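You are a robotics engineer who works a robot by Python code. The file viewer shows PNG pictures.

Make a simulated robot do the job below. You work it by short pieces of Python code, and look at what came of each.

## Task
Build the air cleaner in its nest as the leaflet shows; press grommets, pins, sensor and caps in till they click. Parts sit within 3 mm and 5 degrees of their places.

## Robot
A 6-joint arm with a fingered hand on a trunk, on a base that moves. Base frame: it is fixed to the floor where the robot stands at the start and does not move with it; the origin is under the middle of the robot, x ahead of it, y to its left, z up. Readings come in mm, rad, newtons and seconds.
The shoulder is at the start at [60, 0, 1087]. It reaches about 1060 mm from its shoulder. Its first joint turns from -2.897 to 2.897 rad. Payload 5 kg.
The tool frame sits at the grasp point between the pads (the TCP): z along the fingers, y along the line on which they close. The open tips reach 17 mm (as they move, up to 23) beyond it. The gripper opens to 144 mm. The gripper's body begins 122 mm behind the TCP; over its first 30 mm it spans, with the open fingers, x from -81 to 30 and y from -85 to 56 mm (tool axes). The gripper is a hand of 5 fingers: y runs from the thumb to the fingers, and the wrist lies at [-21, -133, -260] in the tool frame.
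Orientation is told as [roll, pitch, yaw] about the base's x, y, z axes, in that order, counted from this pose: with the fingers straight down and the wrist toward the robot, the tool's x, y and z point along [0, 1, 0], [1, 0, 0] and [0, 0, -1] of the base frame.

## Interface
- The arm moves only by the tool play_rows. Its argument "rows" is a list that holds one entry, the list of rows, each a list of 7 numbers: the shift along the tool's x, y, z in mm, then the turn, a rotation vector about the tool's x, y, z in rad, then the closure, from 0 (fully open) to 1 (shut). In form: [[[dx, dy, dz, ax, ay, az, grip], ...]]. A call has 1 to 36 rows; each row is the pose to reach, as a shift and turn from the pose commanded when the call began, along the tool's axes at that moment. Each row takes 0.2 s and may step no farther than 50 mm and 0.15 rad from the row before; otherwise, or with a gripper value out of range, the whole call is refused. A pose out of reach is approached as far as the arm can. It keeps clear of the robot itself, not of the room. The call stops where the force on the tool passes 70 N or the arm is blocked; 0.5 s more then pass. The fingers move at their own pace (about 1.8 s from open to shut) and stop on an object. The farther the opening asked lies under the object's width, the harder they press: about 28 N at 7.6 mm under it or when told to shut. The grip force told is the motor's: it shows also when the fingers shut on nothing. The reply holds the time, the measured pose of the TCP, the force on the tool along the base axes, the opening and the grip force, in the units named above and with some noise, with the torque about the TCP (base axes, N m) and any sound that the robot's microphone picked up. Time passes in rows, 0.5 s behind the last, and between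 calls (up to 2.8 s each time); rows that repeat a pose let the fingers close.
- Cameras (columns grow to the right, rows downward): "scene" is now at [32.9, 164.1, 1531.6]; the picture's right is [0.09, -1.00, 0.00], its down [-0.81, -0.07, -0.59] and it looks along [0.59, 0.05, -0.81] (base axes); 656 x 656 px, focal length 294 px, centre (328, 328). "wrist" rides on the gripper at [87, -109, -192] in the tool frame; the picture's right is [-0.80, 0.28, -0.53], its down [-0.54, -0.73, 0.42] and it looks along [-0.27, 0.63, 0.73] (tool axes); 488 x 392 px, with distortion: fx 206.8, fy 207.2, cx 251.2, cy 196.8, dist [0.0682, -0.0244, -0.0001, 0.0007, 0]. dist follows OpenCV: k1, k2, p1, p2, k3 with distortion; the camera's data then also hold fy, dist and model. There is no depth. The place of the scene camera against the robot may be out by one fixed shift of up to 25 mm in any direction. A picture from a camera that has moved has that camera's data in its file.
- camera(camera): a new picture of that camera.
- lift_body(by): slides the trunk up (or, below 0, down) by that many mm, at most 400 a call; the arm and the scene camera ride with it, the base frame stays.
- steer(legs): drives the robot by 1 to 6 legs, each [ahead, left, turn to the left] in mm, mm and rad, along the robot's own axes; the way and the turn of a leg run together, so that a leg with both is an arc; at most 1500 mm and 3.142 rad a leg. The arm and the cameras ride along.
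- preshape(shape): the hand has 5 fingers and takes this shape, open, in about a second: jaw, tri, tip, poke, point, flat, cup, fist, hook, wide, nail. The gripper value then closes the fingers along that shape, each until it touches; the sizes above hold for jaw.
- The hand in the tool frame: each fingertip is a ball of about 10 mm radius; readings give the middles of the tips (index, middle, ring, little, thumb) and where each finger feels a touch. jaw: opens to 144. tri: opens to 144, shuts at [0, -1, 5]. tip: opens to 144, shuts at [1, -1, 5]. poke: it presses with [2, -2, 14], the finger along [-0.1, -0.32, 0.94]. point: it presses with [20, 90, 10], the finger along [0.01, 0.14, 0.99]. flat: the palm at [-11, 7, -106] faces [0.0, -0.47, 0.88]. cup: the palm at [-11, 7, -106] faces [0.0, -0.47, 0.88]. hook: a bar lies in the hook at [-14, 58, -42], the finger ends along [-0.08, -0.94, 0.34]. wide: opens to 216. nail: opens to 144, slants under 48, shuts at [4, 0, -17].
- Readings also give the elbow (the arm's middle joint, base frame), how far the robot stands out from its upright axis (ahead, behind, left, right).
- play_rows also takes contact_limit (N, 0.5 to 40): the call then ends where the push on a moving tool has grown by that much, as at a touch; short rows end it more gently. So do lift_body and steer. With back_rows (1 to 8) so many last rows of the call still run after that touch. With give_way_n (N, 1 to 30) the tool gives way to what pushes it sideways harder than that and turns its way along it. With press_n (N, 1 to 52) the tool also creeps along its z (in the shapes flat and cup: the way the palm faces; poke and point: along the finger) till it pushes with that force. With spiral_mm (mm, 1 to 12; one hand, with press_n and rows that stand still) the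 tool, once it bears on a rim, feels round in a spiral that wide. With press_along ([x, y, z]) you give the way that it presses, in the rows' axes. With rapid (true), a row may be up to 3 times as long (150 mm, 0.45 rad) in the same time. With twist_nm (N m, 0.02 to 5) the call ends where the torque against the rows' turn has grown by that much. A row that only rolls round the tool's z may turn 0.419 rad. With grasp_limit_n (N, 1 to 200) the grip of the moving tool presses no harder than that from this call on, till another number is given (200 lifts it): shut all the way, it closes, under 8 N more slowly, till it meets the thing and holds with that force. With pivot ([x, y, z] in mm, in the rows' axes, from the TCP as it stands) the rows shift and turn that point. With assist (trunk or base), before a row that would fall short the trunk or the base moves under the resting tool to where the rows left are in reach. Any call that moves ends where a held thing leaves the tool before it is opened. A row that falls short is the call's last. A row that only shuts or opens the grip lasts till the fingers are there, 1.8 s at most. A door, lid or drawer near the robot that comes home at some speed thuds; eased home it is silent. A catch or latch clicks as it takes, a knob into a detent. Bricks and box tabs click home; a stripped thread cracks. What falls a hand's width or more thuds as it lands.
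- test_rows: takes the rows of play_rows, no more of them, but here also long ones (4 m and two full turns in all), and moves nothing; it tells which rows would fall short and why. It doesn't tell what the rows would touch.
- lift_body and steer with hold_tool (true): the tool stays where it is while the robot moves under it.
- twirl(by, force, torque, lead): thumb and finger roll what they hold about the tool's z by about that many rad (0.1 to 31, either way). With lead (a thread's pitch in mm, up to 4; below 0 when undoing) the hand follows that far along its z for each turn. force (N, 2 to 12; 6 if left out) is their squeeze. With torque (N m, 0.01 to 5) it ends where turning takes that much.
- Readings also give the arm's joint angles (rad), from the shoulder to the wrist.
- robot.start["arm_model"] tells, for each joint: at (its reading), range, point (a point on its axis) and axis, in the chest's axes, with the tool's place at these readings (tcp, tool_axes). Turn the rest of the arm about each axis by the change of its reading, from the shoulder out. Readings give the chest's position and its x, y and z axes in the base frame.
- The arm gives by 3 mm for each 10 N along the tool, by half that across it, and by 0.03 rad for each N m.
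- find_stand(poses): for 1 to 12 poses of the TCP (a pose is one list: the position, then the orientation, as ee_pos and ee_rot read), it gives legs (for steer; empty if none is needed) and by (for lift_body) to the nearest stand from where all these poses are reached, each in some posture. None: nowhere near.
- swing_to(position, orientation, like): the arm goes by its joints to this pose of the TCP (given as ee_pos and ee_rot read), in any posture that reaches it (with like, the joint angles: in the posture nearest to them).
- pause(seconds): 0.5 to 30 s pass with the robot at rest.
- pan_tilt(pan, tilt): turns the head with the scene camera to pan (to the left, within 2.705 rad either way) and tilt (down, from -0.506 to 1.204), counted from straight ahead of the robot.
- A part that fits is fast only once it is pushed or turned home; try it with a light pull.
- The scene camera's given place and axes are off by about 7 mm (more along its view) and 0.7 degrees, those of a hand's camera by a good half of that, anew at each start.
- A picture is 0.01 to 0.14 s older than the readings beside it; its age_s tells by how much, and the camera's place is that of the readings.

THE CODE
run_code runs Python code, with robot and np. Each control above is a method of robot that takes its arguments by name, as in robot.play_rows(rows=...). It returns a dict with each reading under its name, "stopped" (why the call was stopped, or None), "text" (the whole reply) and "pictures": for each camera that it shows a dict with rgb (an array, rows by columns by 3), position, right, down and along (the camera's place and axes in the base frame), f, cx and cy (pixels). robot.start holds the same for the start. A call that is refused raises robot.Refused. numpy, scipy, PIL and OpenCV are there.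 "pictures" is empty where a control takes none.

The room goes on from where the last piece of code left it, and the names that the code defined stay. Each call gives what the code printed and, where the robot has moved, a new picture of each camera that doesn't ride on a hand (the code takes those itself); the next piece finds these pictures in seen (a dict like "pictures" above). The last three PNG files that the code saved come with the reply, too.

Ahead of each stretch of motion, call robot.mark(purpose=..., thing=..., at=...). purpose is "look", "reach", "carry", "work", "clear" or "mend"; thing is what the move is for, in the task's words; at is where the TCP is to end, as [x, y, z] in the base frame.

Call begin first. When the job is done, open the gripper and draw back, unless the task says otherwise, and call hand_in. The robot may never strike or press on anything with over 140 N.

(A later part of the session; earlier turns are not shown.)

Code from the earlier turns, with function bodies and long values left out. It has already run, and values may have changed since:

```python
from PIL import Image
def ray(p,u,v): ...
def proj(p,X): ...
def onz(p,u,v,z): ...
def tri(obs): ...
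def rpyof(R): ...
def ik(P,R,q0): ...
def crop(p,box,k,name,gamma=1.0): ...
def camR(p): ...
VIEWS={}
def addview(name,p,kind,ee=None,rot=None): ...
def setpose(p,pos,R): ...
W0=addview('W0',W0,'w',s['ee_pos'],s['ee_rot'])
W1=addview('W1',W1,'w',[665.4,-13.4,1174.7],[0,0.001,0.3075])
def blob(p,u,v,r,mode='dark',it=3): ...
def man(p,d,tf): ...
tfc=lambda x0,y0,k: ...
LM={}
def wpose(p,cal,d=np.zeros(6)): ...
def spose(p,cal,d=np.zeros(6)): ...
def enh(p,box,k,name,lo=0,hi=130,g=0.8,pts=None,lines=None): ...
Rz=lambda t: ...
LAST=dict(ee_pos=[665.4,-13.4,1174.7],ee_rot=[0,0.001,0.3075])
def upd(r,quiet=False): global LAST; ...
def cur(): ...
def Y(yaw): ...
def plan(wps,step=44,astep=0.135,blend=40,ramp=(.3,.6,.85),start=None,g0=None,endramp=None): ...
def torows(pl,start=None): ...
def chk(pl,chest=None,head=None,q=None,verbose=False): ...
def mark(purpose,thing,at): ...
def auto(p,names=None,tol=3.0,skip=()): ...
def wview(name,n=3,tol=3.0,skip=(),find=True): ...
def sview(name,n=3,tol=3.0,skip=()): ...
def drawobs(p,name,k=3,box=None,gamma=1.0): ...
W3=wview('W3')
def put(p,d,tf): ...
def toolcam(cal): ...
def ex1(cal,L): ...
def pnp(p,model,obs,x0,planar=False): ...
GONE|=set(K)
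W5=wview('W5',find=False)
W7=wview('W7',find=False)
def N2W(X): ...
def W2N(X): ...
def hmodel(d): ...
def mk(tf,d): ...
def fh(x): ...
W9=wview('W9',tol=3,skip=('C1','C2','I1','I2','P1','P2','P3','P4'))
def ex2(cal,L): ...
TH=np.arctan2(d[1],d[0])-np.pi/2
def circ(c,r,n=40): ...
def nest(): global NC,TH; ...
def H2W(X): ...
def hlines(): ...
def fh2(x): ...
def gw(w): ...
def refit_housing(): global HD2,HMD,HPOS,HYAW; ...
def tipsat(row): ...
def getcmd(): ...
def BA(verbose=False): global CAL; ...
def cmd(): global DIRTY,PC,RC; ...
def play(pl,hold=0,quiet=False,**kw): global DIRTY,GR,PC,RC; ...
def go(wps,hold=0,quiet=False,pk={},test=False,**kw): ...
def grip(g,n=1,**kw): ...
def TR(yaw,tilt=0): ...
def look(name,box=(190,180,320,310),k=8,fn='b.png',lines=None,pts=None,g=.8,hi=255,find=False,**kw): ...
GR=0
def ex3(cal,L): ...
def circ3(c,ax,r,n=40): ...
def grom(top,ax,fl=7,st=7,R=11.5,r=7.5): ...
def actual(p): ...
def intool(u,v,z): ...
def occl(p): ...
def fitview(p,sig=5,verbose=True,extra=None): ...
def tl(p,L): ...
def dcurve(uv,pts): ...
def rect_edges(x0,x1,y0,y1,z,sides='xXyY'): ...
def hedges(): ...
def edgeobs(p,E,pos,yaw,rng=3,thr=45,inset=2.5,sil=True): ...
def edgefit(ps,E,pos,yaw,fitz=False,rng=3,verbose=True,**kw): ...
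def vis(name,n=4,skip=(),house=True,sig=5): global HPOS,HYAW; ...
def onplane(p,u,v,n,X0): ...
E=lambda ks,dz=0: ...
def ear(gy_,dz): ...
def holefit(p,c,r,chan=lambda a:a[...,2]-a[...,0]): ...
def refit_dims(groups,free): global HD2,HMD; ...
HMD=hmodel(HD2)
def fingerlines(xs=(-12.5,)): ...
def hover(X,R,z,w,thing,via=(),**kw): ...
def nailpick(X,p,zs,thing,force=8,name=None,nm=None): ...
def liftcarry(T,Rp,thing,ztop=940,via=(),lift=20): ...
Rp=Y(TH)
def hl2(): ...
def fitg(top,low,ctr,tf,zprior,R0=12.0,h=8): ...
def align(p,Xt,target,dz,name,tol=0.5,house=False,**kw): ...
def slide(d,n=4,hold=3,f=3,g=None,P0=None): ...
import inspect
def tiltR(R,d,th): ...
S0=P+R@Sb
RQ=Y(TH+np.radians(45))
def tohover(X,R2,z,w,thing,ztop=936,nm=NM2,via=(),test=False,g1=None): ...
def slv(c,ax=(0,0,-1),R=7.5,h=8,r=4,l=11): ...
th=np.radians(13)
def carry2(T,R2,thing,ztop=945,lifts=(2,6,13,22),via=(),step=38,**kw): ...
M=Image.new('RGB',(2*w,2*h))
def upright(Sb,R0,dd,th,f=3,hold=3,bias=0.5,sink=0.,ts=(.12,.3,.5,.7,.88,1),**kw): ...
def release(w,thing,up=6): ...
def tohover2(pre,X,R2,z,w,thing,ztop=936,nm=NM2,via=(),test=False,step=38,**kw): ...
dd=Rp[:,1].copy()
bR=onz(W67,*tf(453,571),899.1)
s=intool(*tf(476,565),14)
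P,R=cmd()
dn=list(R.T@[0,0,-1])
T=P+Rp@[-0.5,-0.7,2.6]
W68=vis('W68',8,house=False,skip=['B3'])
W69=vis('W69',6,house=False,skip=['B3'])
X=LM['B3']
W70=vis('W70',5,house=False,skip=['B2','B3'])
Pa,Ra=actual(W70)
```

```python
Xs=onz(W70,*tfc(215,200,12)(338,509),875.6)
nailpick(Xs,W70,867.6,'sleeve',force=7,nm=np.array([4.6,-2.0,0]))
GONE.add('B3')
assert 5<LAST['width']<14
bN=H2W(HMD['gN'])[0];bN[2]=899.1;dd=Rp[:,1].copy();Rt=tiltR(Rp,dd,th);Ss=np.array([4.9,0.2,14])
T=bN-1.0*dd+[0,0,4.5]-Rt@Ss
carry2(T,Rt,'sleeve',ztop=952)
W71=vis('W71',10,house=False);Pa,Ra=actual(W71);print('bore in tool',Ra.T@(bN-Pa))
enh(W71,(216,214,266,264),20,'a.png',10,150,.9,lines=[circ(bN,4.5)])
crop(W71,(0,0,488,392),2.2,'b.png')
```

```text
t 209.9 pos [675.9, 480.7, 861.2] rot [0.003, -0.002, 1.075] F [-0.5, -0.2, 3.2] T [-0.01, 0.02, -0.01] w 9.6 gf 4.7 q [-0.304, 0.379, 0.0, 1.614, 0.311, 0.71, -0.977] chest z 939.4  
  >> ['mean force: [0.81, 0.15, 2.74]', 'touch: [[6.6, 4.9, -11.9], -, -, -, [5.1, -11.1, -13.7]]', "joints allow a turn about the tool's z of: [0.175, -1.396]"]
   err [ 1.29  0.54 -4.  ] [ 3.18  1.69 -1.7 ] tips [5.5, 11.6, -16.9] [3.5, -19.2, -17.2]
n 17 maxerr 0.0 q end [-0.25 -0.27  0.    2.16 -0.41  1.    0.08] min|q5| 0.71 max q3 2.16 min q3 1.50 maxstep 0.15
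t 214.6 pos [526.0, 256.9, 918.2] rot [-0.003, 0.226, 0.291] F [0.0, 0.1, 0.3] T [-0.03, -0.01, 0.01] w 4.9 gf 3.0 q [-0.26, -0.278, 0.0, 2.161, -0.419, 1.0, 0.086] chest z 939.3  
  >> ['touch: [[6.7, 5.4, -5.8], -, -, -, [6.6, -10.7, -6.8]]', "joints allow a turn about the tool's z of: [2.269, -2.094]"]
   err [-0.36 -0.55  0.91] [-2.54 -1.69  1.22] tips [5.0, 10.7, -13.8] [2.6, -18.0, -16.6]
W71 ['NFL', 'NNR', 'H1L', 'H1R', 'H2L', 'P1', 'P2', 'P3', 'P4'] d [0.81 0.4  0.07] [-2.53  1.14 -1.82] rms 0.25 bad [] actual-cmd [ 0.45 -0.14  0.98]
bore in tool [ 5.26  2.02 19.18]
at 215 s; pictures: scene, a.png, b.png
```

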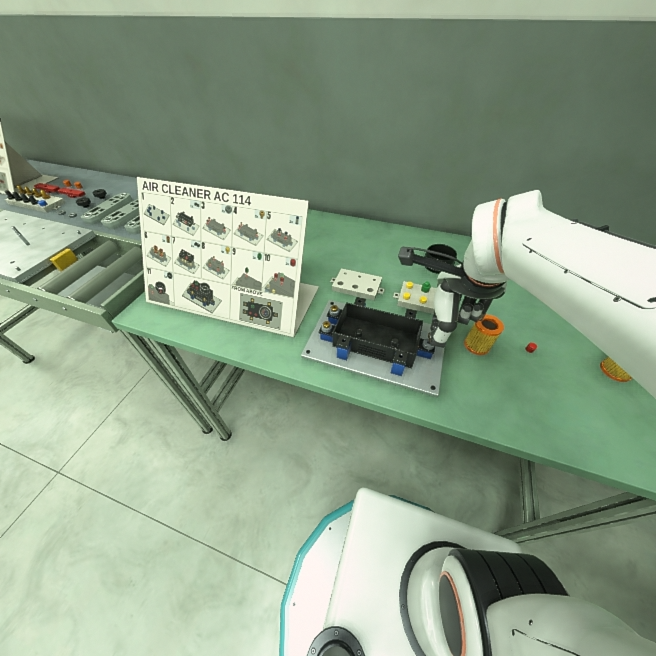

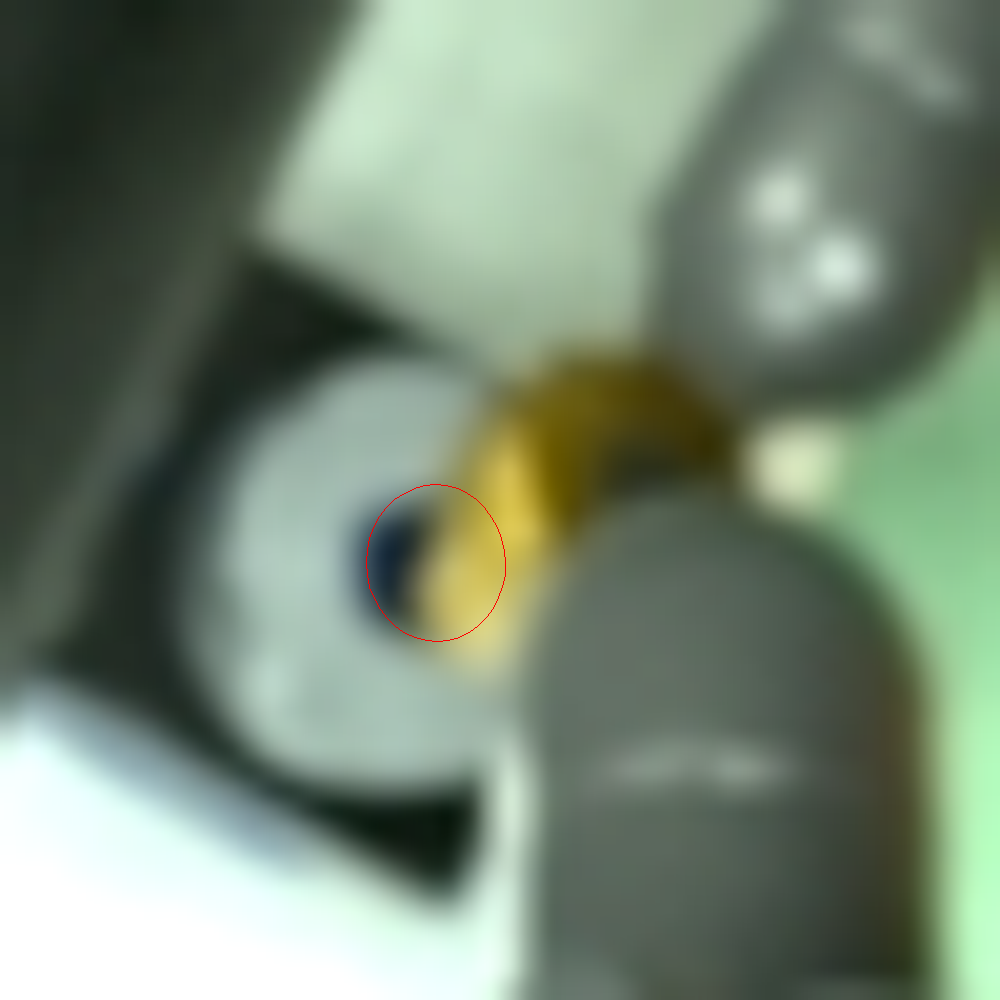

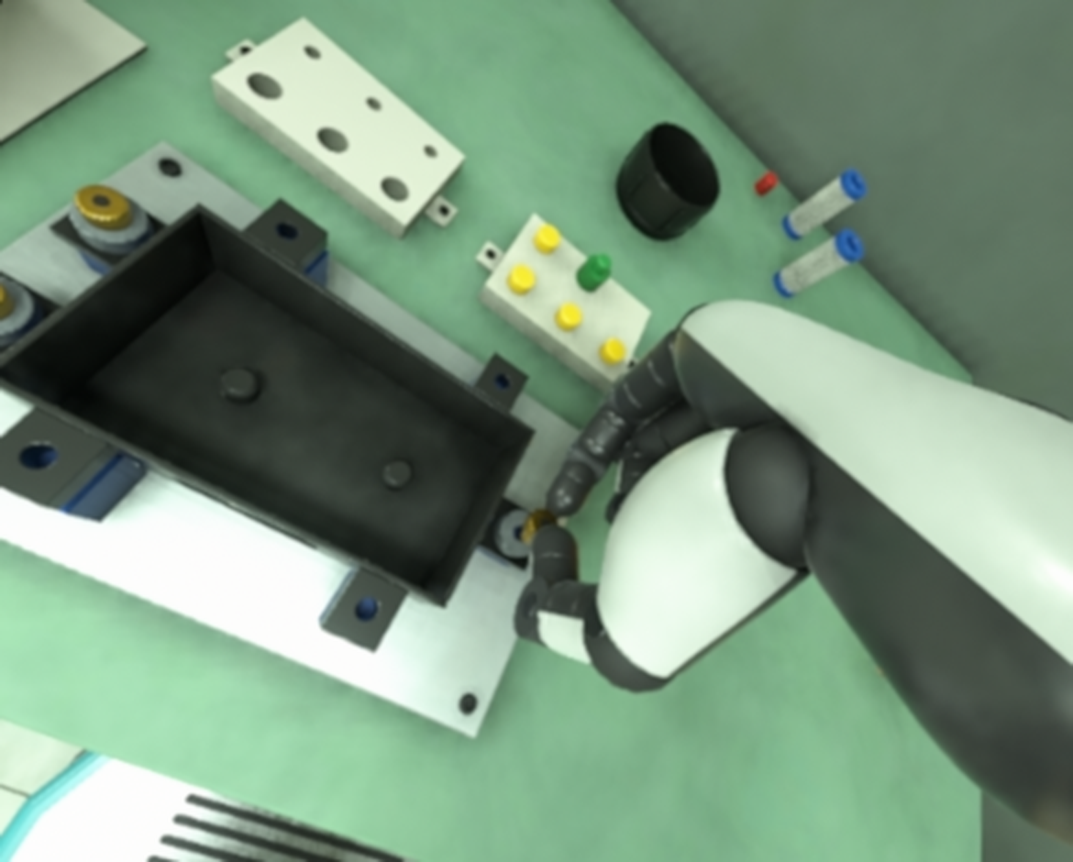

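```python
tf=tfc(216,214,20)
bN=onz(W71,*tf(424,572),899.1);print(bN,W2N(bN),Ra.T@(bN-Pa))
c=intool(*tf(632,475),-7.6);s=intool(*tf(478,605),14.4);ax=(s-c)/np.linalg.norm(s-c);print(c,s,ax)
off=Rp.T@(Pa+Ra@s-bN);print('tip-hole',off)
enh(W71,(216,214,266,264),20,'a.png',10,190,.9,lines=[circ(bN,4.5),circ(bN,12),circ(bN-[0,0,8],12)]+tl(W71,grom(c,ax,8,14,7.5,4)))
```

```text
[522.13 261.78 899.1 ] [   0.14 -110.78  899.1 ] [ 5.72  1.18 19.37]
[ 6.83 -1.86 -7.6 ] [ 3.78 -1.48 14.4 ] [-0.14  0.02  0.99]
tip-hole [-1.92 -1.48 -5.45]
at 215 s; pictures: a.png
```

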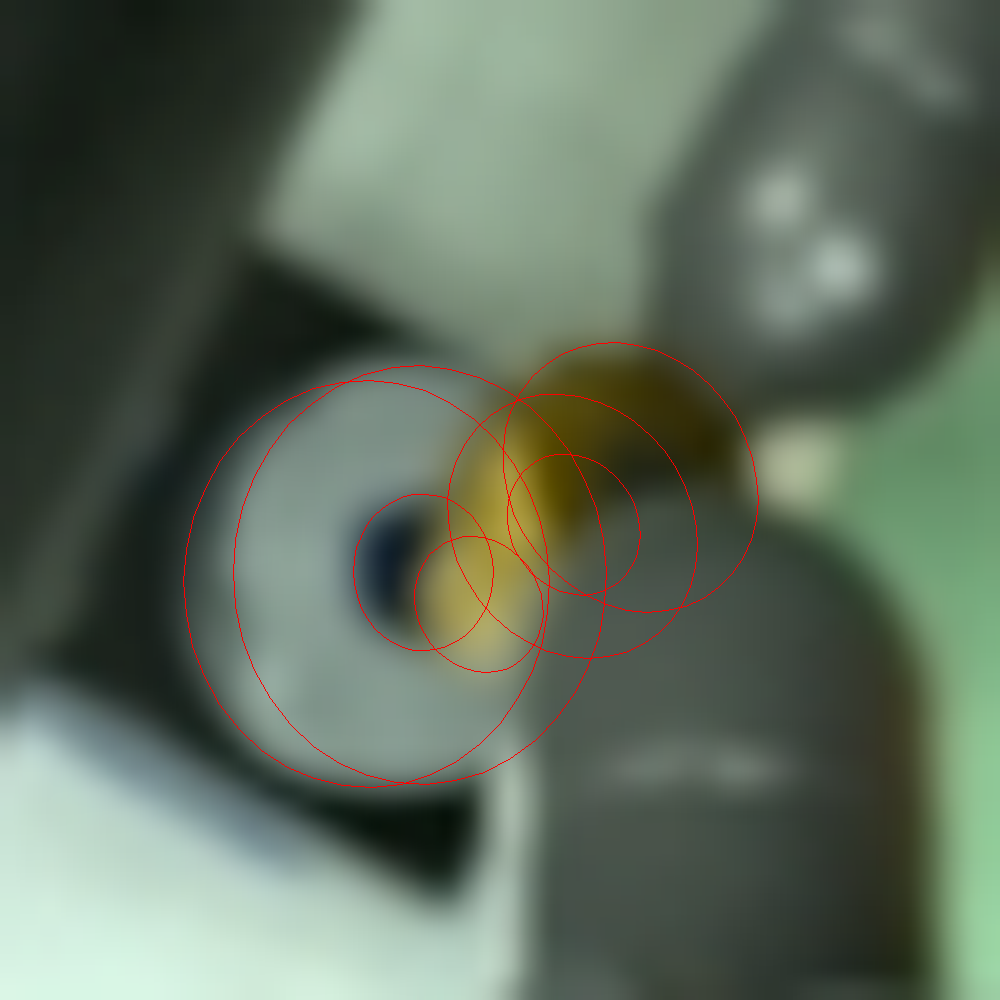

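```python
P,R=cmd();dn=list(R.T@[0,0,-1]);mark('work','sleeve',P+1.5*dd-[0,0,19])
T=P+Rp@[1.9,0.4,3.6]
play([(P+(T-P)*[1,1,.5],R,GR),(T,R,GR)],quiet=True)
r=play([(T+dd*s_-[0,0,1],R,GR) for s_ in (0,0,.6,1.2,1.8)],hold=2,press_n=2,press_along=dn)
W72=vis('W72',8,house=False);Pa,Ra=actual(W72);off=Rp.T@(Pa+Ra@s-bN);print('tip-hole',off)
enh(W72,(216,214,266,264),20,'a.png',20,150,.9,lines=[circ(bN,4.5)])
```

```text
t 217.0 pos [528.2, 259.1, 907.5] rot [-0.002, 0.225, 0.29] F [0.1, -1.1, 0.4] T [0.02, -0.03, -0.02] w 4.9 gf 3.1 q [-0.264, -0.262, 0.0, 2.173, -0.415, 0.969, 0.106] chest z 939.3  
  >> ['mean force: [-0.48, 0.15, 0.54]', 'touch: [[7.3, 5.1, -5.8], -, -, -, [7.3, -10.3, -6.0]]', "joints allow a turn about the tool's z of: [2.443, -2.269]"]
   err [ 0.28 -0.8  -5.19] [-1.33 -2.37 -0.01] tips [5.0, 10.7, -13.8] [2.6, -18.0, -16.6]
W72 ['NFL', 'NNR', 'H1L', 'H1R', 'H2L', 'P1', 'P2', 'P3', 'P4'] d [0.42 1.13 0.92] [-2.78  2.09 -2.01] rms 0.28 bad [] actual-cmd [0.45 0.4  1.05]
tip-hole [0.37 1.08 4.39]
at 217 s; pictures: scene, a.png
```

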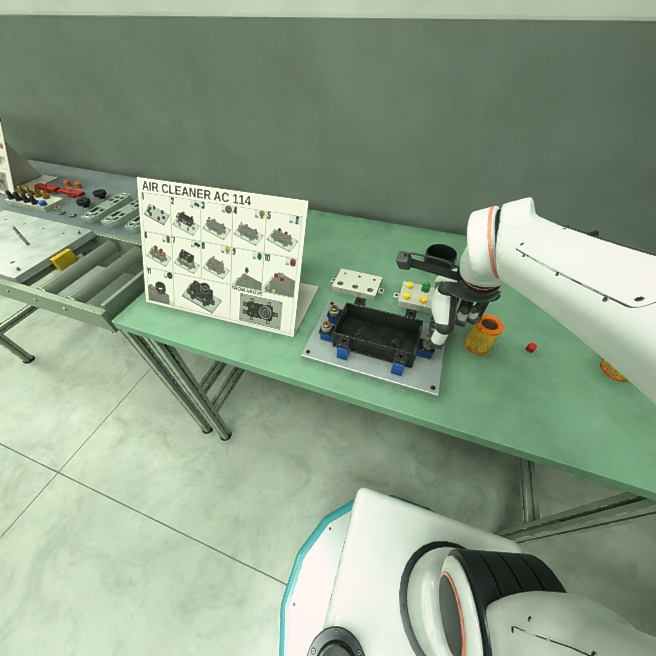

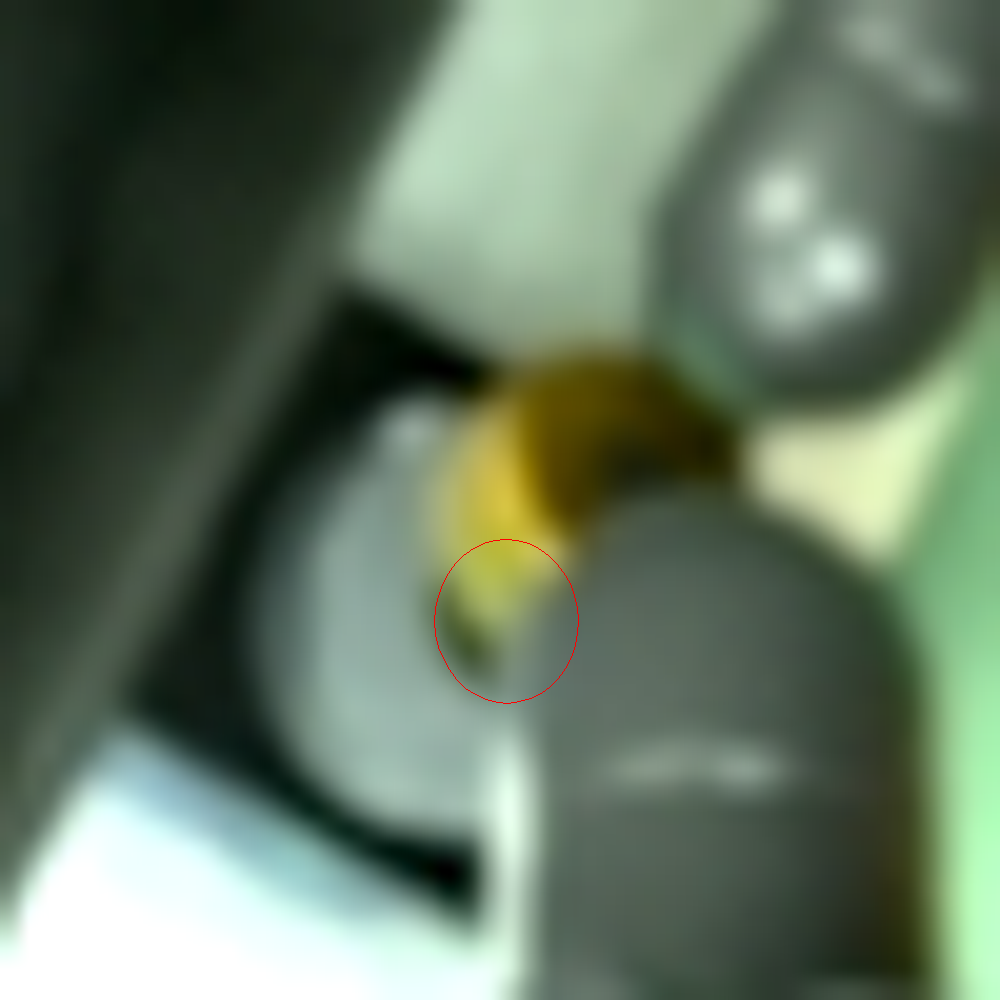

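```python
def upright(Sb,R0,dd,th,f=3,hold=3,bias=0.5,sink=0.,ts=(.12,.3,.5,.7,.88,1),side=(0,0,0),**kw):
    P,R=cmd();S0=P+R@Sb;pl=[]
    for t in ts:
        Ri=tiltR(R0,dd,th*(1-t));pl.append((S0+dd*min(t*2,1)*bias-[0,0,sink*t]+np.array(side)*t-Ri@Sb,Ri,GR))
    return play(pl,hold=hold,press_n=f,press_along=list(R.T@[0,0,-1]),**kw)
r=upright(np.array([4,-1.5,11]),Rp,dd,th,f=4,hold=4,sink=4,bias=-0.8,side=-1.8*Rp[:,0])
W73=vis('W73',6,house=True);Pa,Ra=actual(W73);print(Ra.T@(bN-Pa))
enh(W73,(216,214,266,264),20,'a.png',20,150,.9,lines=[circ(bN,7.5),circ(bN+[0,0,8],7.5)])
crop(W73,(0,0,488,392),2.2,'b.png')
```

```text
t 219.5 pos [525.1, 256.5, 900.3] rot [0.0, -0.005, 0.29] F [1.2, -2.9, 3.2] T [0.05, 0.02, 0.02] w 5.6 gf 7.2 q [-0.318, -0.431, 0.0, 2.384, -0.538, 0.691, 0.396] chest z 939.3  
  >> ['mean force: [0.07, -2.13, 1.98]', 'touch: [[7.8, 4.7, -6.8], -, -, -, [7.4, -10.7, -6.9]]', "joints allow a turn about the tool's z of: [3.665, 0.0]"]
   err [-0.48 -0.68 -3.69] [ 1.43 -4.79 -0.45] tips [5.1, 10.3, -16.4] [2.6, -18.0, -16.6]
W73 ['NFL', 'NNR', 'H1L', 'H1R', 'H2L', 'P1', 'P2', 'P3', 'P4'] d [0.43 1.01 1.38] [-4.55  1.42 -1.76] rms 0.76 bad ['H1L'] actual-cmd [-0.56  0.34  2.58]
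edgefit n [118] nest [  0.27   1.18 910.8 ] yaw -3.8 bias -0.07 med 0.11 sd [0.11 0.05 0.02]
[ 5.07 -2.06  2.56]
at 219 s; pictures: scene, a.png, b.png
```

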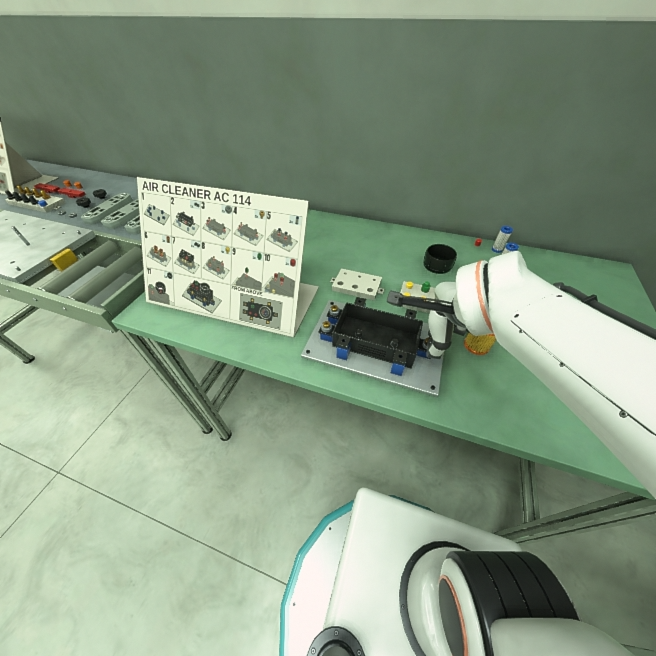

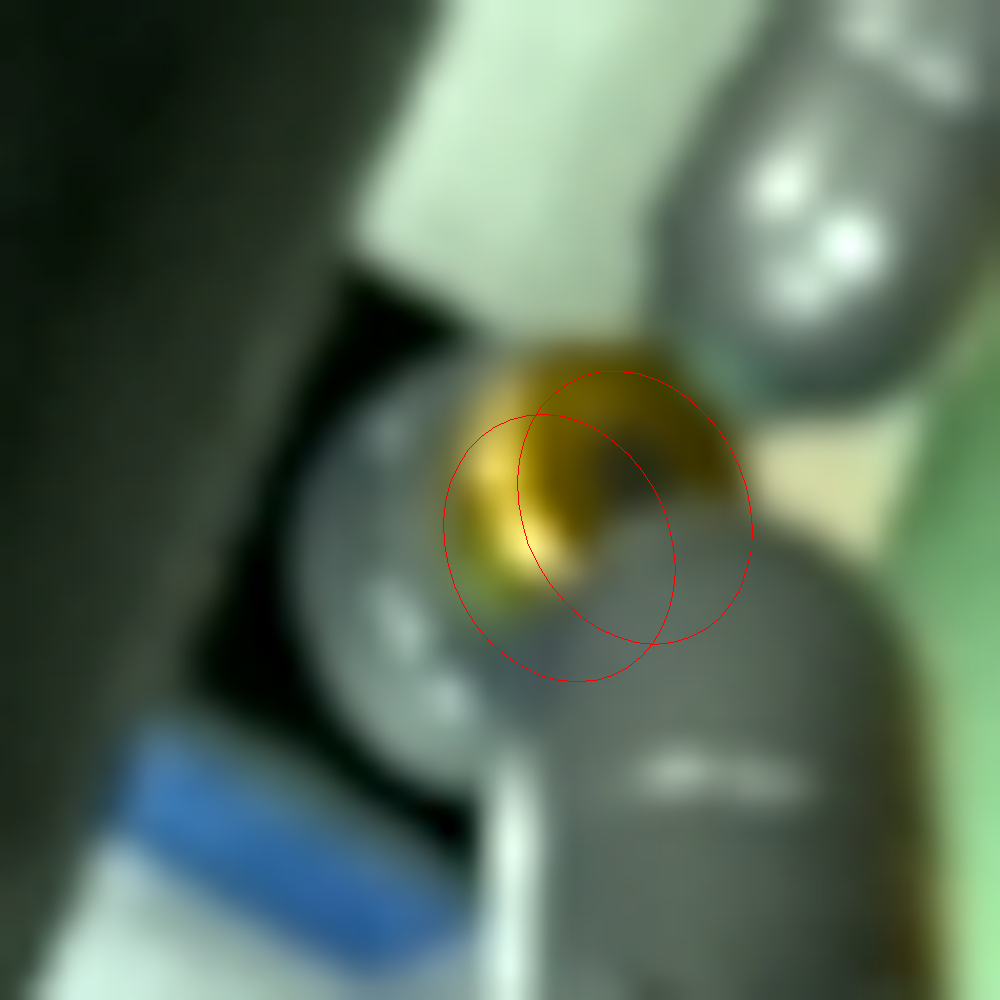

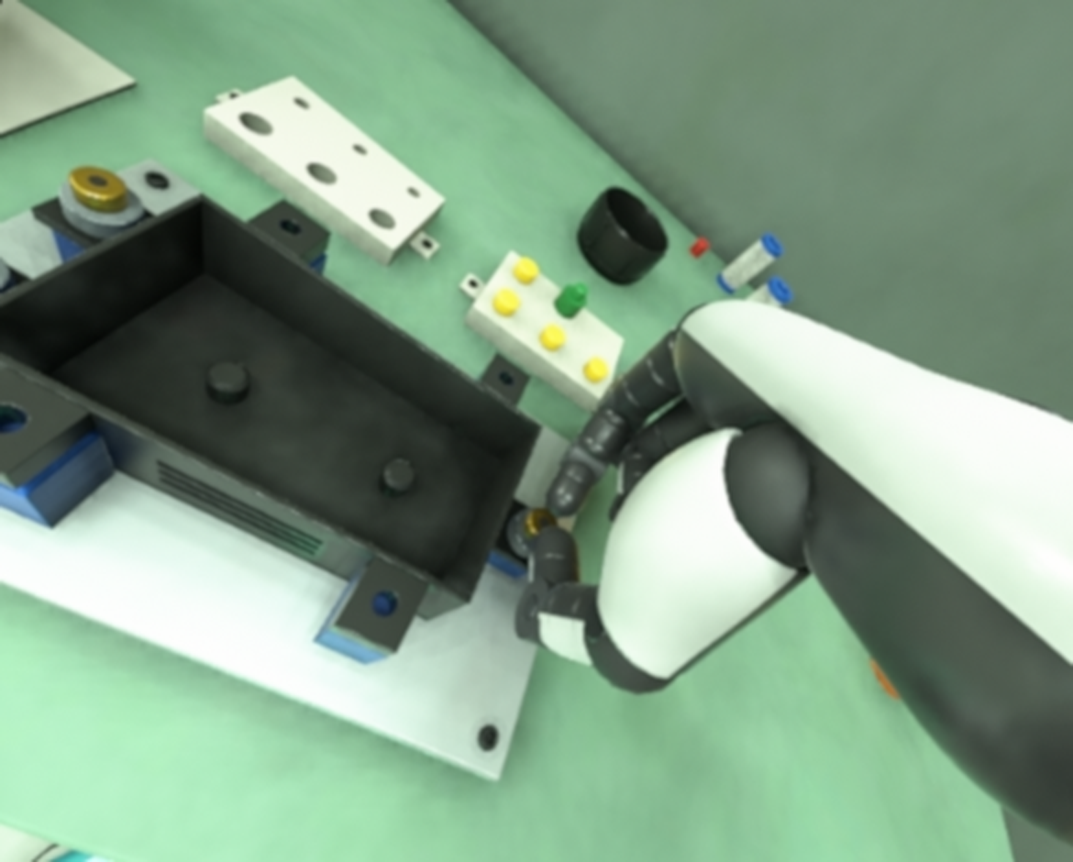

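```python
P,R=cmd()
r=play([(P-[0,0,1]-.5*Rp[:,0],R,GR),(P-[0,0,2]-.5*Rp[:,0],R,GR)],hold=2,press_n=6)
def wl(x,z,y0=-1200,y1=900): return N2W(np.stack([np.full(30,x),np.linspace(y0,y1,30),np.full(30,z)],1))
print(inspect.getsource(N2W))
ims=[]
for p in (W0,W1,W3):
    ims.append(enh(p,(0,0,488,392),1.6,None,0,255,.8))
M=Image.new('RGB',(1562,1254));M.paste(ims[0],(0,0));M.paste(ims[1],(781,0));M.paste(ims[2],(0,627));M.paste(Image.fromarray(S0['rgb']).resize((627,627)),(781,627));M.save('a.png')
print(W7['tips'] if 'tips' in W7 else None, W9.get('tips'), W3.get('tips'),W5.get('tips'))
```

```text
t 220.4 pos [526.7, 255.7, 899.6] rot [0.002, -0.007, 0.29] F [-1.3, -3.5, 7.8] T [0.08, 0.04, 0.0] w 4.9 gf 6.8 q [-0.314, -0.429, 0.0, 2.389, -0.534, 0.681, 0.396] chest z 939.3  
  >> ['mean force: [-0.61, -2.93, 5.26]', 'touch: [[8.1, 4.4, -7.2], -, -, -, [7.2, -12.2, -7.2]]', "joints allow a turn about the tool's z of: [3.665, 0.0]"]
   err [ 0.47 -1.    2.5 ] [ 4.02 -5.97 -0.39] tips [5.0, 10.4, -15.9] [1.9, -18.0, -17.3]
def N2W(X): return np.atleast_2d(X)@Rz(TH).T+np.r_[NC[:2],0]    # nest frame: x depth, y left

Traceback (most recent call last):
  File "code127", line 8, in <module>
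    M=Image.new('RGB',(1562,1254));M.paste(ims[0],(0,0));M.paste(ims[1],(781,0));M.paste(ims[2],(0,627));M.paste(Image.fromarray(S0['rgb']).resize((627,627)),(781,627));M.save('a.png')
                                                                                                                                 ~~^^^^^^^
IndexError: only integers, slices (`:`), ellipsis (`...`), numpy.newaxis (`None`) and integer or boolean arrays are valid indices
at 220 s; pictures: scene
```

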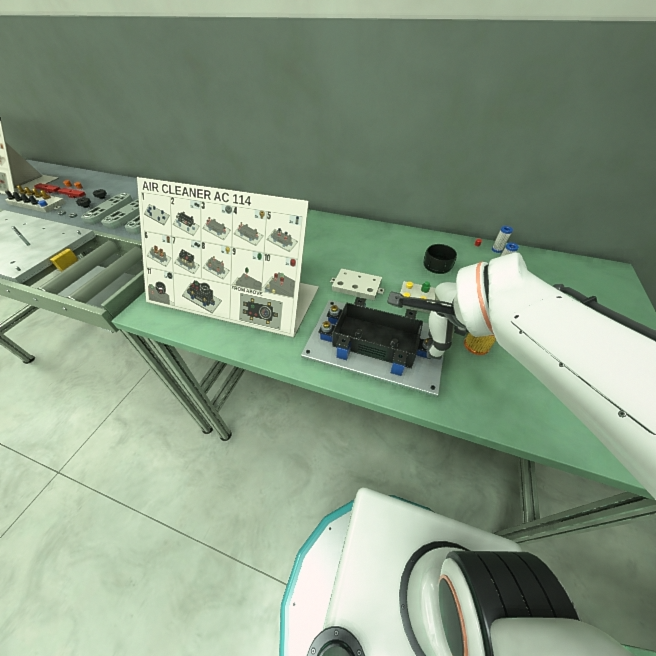

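```python
M=Image.new('RGB',(1562,1254));M.paste(ims[0],(0,0));M.paste(ims[1],(781,0));M.paste(ims[2],(0,627));M.paste(Image.fromarray(VIEWS['S0']['rgb']).resize((627,627)),(781,627));M.save('a.png')
for n in ('W3','W4','W5','W6','W7','W8','W9','W10'): print(n,VIEWS[n].get('tips'))
S10=sview('S10',6,skip=['I1','I2','C2','C1'])
enh(S10,(0,0,656,400),2.2,'b.png',0,255,.8)
```

```text
W3 [[ 13.1  81.3   5.1]
 [-13.1  81.8   6. ]
 [-35.2  -9.3 -77.3]
 [-51.1 -12.6 -87.5]
 [ -0.5 -83.1   3.2]]
W4 [[ 11.9  67.    5. ]
 [-12.8  71.7   4.4]
 [-35.   -9.3 -90.9]
 [-52.6  -7.8 -97.5]
 [  0.2 -36.2   3.1]]
W5 [[ 11.7  79.9   4.7]
 [-13.1  81.8   5.2]
 [-34.5  -9.7 -78. ]
 [-52.5 -11.7 -88.3]
 [ -0.4 -82.1   3.8]]
W6 [[ 13.3  73.    6. ]
 [-11.9  72.4   5.7]
 [-34.5  -9.7 -78. ]
 [-50.8 -11.1 -88. ]
 [ -0.2 -73.2   4.7]]
W7 [[ 11.8  55.8   5.9]
 [-12.9  55.7   4.6]
 [-34.9  -9.8 -86.2]
 [-51.1  -9.6 -93.9]
 [ -0.3 -58.7   3.8]]
W8 [[ 11.8  55.8   5.9]
 [-12.2  55.7   5.6]
 [-35.8  -7.  -92.8]
 [-53.   -7.9 -99.9]
 [ -0.3 -58.7   3.8]]
W9 [[ 11.1  55.1   5.4]
 [-12.2  55.7   5.6]
 [-35.8  -7.  -92.8]
 [-53.   -7.9 -99.9]
 [ -0.3 -58.7   3.8]]
W10 [[  0.7  80.9   3.9]
 [-12.3  -4.7 -60.8]
 [-35.   -9.6 -78. ]
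 [-52.6 -11.3 -88.1]
 [  0.8 -82.8   2.9]]
S10 ['NFL', 'NNL', 'NNR', 'H1L', 'H1R', 'H2R', 'P1', 'P2', 'P4']
at 220 s; pictures: a.png, b.png
```

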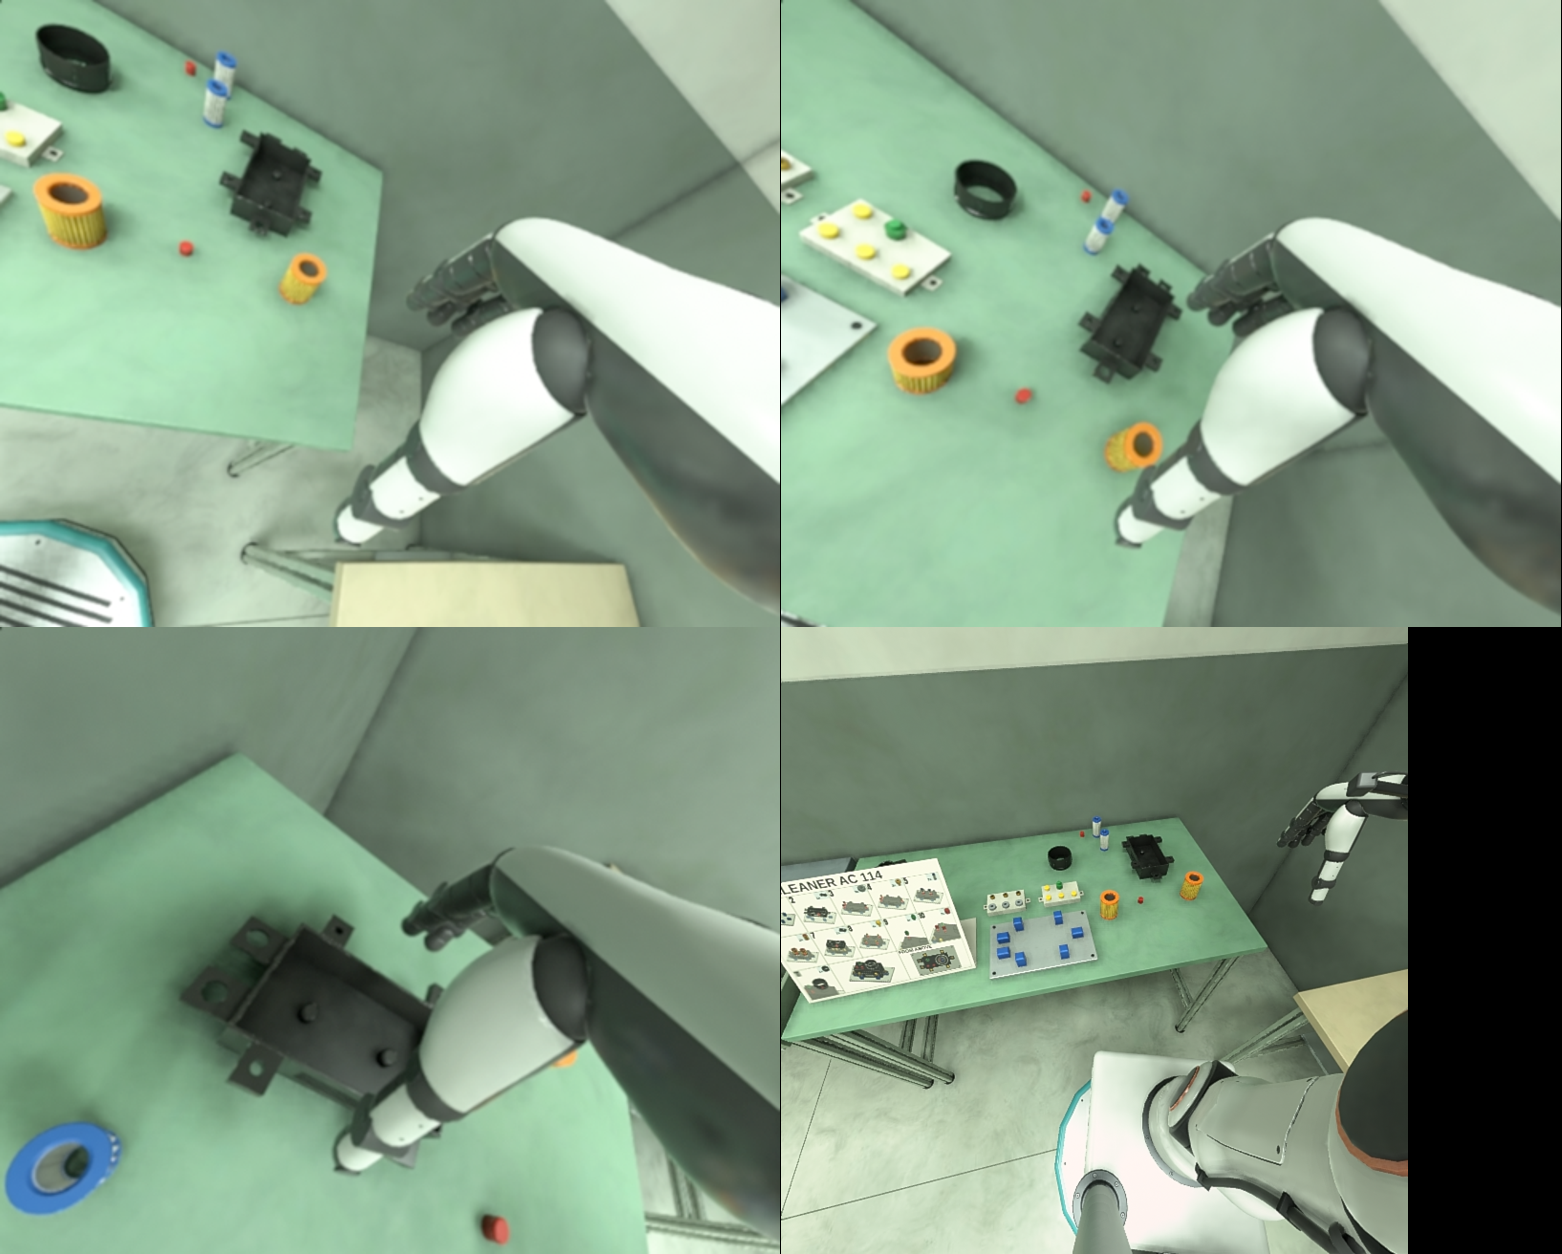

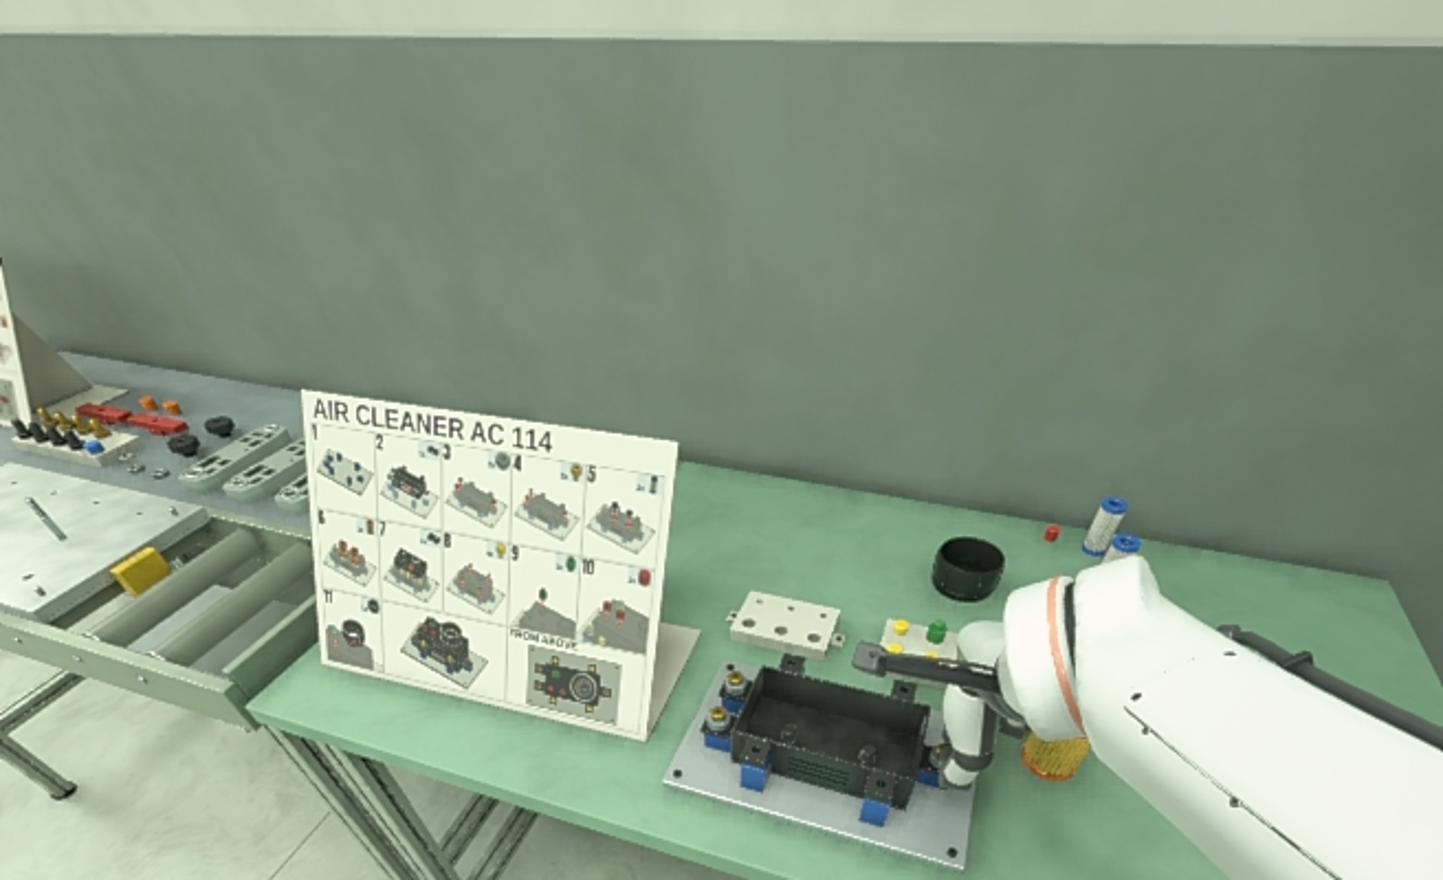

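```python
print('floor corner W0',W2N(onz(W0,421/1.6,352/1.6,0)),W2N(onz(W0,371/1.6,335/1.6,0)))
print('bench corner',W2N(onz(W0,382/1.6,175/1.6,851)),W2N(onz(W3,240/1.6,(753-627)/1.6,851)),W2N(onz(W3,0,(887-627)/1.6,851)))
print('front right',W2N(onz(W0,353/1.6,445/1.6,851)))
print('S10 back',[W2N(onz(S10,u/2.2,v/2.2,851)) for u,v in ((683,462),(1388,581))],'front',[W2N(onz(S10,u/2.2,v/2.2,851)) for u,v in ((250,706),(740,868))])
# vertical corner line: bearing from several cameras
A=[];b=[]
for p,pts in ((W0,[(421/1.6,352/1.6),(770/1.6,146/1.6),(650/1.6,212/1.6)]),(W3,[(329/1.6,(813-627)/1.6),(418/1.6,3/1.6)]),(VIEWS['S0'],[((1400-781)*656/627,(708-627)*656/627),((1300-781)*656/627,(843-627)*656/627)])):
    for u,v in pts:
        o,d=ray(p,u,v);n=np.array([-d[1],d[0]])/np.hypot(*d[:2]);A.append(n);b.append(n@o[:2])
x=np.linalg.lstsq(np.array(A),np.array(b),rcond=None)[0];print(W2N(np.r_[x,0]),np.array(A)@x-b)
# dado line (top of the grey band) from two scene views
print('other table',[W2N(onz(W0,u/1.6,v/1.6,z)) for u,v,z in ((337,562,750),(337,562,850),(625,566,750))],[W2N(onz(VIEWS['S0'],(1296-781)*656/627,(995-627)*656/627,z)) for z in (750,850)], tri([(W0,337/1.6,562/1.6),(VIEWS['S0'],(1296-781)*656/627,(995-627)*656/627)]))
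print(LAST['stands out'],W2N([*LAST['robot x, y, heading'][:2],0]))
```

```text
floor corner W0 [  553.37 -1375.28     0.  ] [  558.43 -1061.37     0.  ]
bench corner [ 534.03 -646.95  851.  ] [ 543.5  -643.42  851.  ] [ 546.78 -390.26  851.  ]
front right [-144.15 -649.07  851.  ]
S10 back [array([539.61, 381.24, 851.  ]), array([ 542.21, -646.43,  851.  ])] front [array([-149.26,  639.78,  851.  ]), array([-157.16,   43.16,  851.  ])]
[  546.57 -1384.38     0.  ] [-11.06  -7.88 -20.48   3.31  -7.02  33.17   9.5 ]
other table [array([-296.67, -689.98,  750.  ]), array([-288.54, -645.88,  850.  ]), array([ -301.85, -1493.58,   750.  ])] [array([-278.27, -718.78,  750.  ]), array([-307.33, -635.04,  850.  ])] (array([ 399.9 , -354.44,  809.83]), [3.0, 3.0])
[536.0, 319.0, 319.0, 319.0] [-457.76 -235.72    0.  ]
at 220 s; pictures: none, as the robot has not moved
```

```python
print('leg',W2N(onz(W0,248/1.6,552/1.6,0)),'bench leg',W2N(onz(W0,233/1.6,470/1.6,0)))
def cyl(c,r,z0,z1): return [circ(np.r_[c[:2],z0],r),circ(np.r_[c[:2],z1],r)]
L=cyl(LM['I1'],14.5,851,923)+cyl(LM['I2'],14.5,851,923)
a=enh(W71,(335,65,405,145),10,None,0,255,1,lines=L);b=enh(W71,(335,65,405,145),10,None,0,255,1)
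M=Image.new('RGB',(1400,800));M.paste(a,(0,0));M.paste(b,(700,0));M.save('a.png')
u,v=proj(W3,LM['I1'])[0].astype(int);enh(W3,(0,v-60,120,v+60),8,'b.png',0,255,1,lines=L[:2]+[circ(np.r_[LM['I1'][:2],923],7)])
```

```text
leg [-328.11 -714.16    0.  ] bench leg [-106.51 -602.17    0.  ]
at 220 s; pictures: a.png, b.png
```

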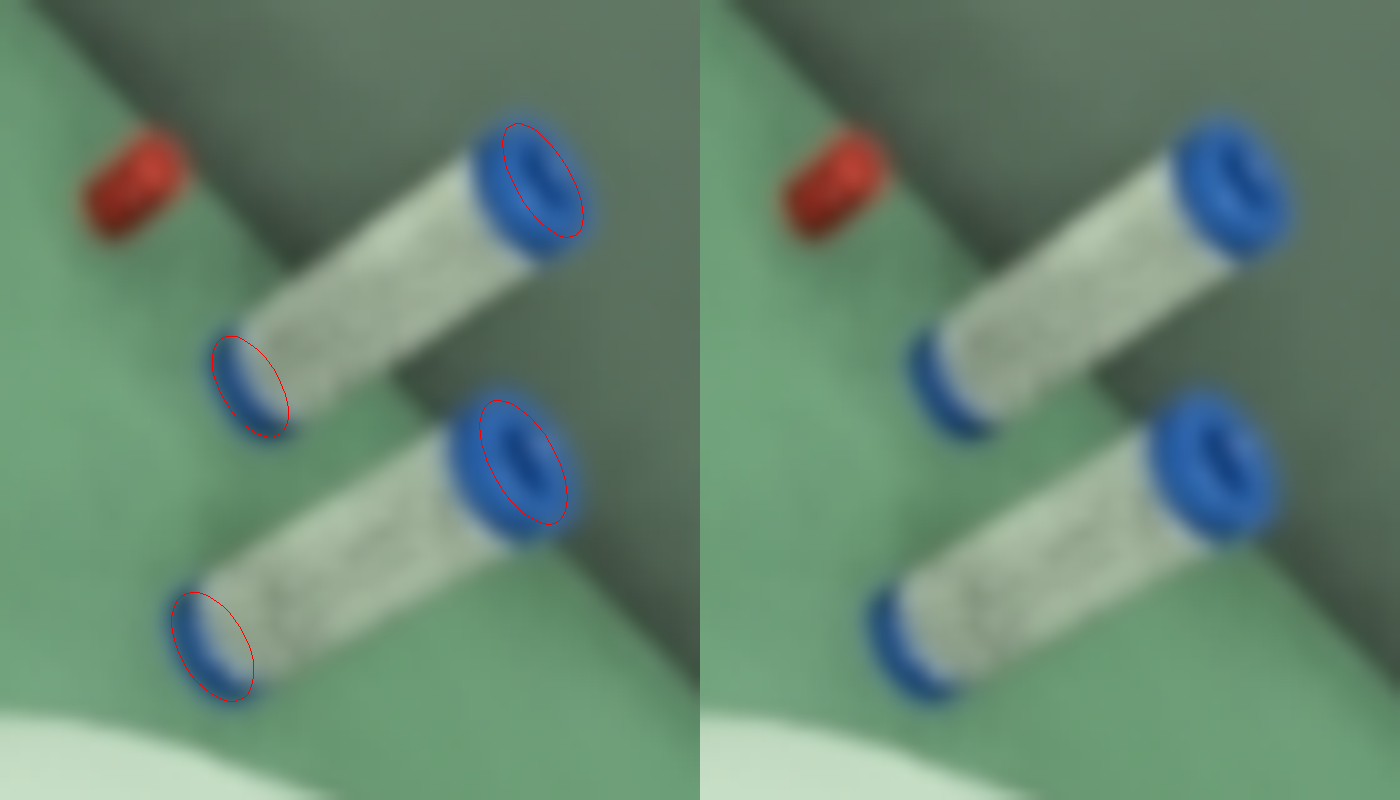

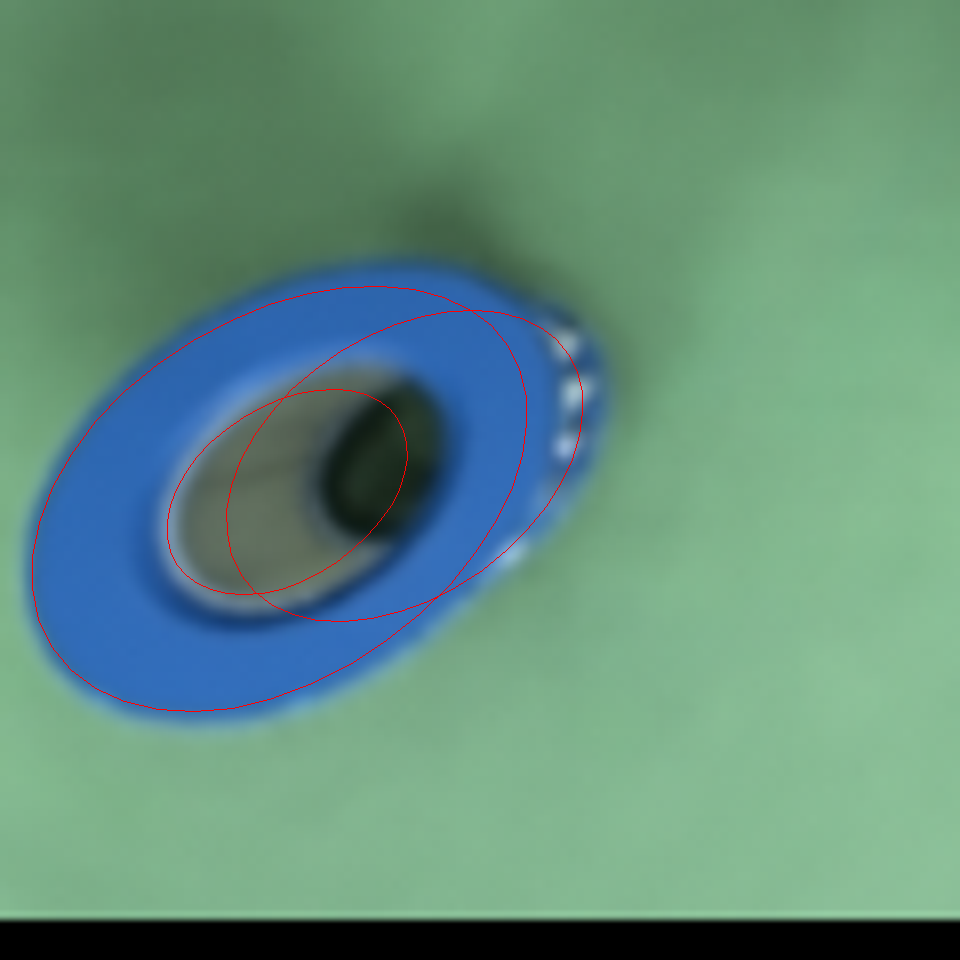

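```python
def lean(R,ang,toward):
    """lean the tool's top toward the horizontal world direction"""
    return tiltR(R,toward,ang)
ex=Rz(TH)[:,0];ey=Rz(TH)[:,1];D=np.radians
def emul(poses,bn,head=None,cz=None,verbose=True):
    """test poses as if the base stood at nest position bn"""
    b0=np.array(LAST['robot x, y, heading']);b1=N2W([*bn,0])[0];head=b0[2] if head is None else head
    Q=Rz(b0[2]-head);out=[]
    for n,P,R in poses:
        P2=Q@(P-b1)+np.r_[b0[:2],0];R2=Q@R
        if cz is not None: P2[2]-=cz-LAST['chest position'][2]
        q,e=ik(Rz(-b0[2])@(P2-np.array(LAST['chest position'])),Rz(-b0[2])@R2,np.array([np.arctan2(*(Rz(-b0[2])@(P2-np.r_[b0[:2],0]))[1::-1])-b0[2]*0-.8,0.1,0,1.9,-.3,.9,0.2]))
        f=robot.find_stand(poses=[list(P2)+list(rpyof(R2))])
        print(n,'q',q,'e %.1f'%e,'|',f['text'].split('\n')[0][:110])
RI2=lean(Y(TH+D(-65)),D(15),-ex)
def yawed(R,a): return Rz(a)@R
I1=np.r_[LM['I1'][:2],913];I2=np.r_[LM['I2'][:2],913]
poses=[('I1',I1,Y(TH+D(-10))),('I2',I2,RI2),('I2up',I2+[0,0,60],RI2),('s1',N2W([0,41.6,928])[0],Y(TH+D(-10))),('s2',N2W([0,-41.6,928])[0],yawed(RI2,D(10))),('s2up',N2W([0,-41.6,1020])[0],yawed(RI2,D(10))),('O1',N2W([69,-222,918])[0],Y(TH+D(-20))),('O2',N2W([96,-501,918])[0],Y(TH+D(-30))),('s2o',N2W([0,-41.6,930])[0],Y(TH+D(-10))),('s2oup',N2W([0,-41.6,1020])[0],Y(TH+D(-10))),('C2',N2W([502,-212,848])[0],RI2)]
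emul(poses,(-408,-305))
```

```text
I1 q [-0.01  0.52  0.    1.28 -0.41  0.84  0.09] e 0.0 | legs: [[75.0, 0.0, 0.0]]
I2 q [-0.18  0.92  0.    0.69 -1.14  1.42  1.17] e 0.0 | legs: [[150.0, 0.0, 0.0]]
I2up q [-0.18  1.01  0.    0.39 -1.18  1.62  0.94] e 0.0 | legs: [[150.0, 75.0, 0.0]]
s1 q [-0.99 -0.09  0.    2.02 -1.04  1.24  1.15] e 0.0 | legs: []
s2 q [-1.04 -0.1   0.    2.1  -1.29  1.68  1.84] e 0.0 | legs: []
s2up q [-1.04 -0.15  0.    1.92 -1.38  1.9   1.57] e 0.0 | legs: []
O1 q [-0.32 -0.38  0.    2.3  -0.82  0.91  0.78] e 0.0 | legs: []
O2 q [ 0.47 -0.22  0.    2.17 -0.25  0.64 -0.02] e 0.0 | legs: []
s2o q [-0.86 -0.28  0.    2.2  -0.99  1.16  1.05] e 0.0 | legs: []
s2oup q [-0.86 -0.32  0.    2.   -1.    1.39  0.82] e 0.0 | legs: []
C2 q [-0.25  1.06  0.    0.6  -1.18  1.43  1.26] e 0.0 | legs: [[150.0, 0.0, 0.0]]
at 220 s; pictures: scene
```

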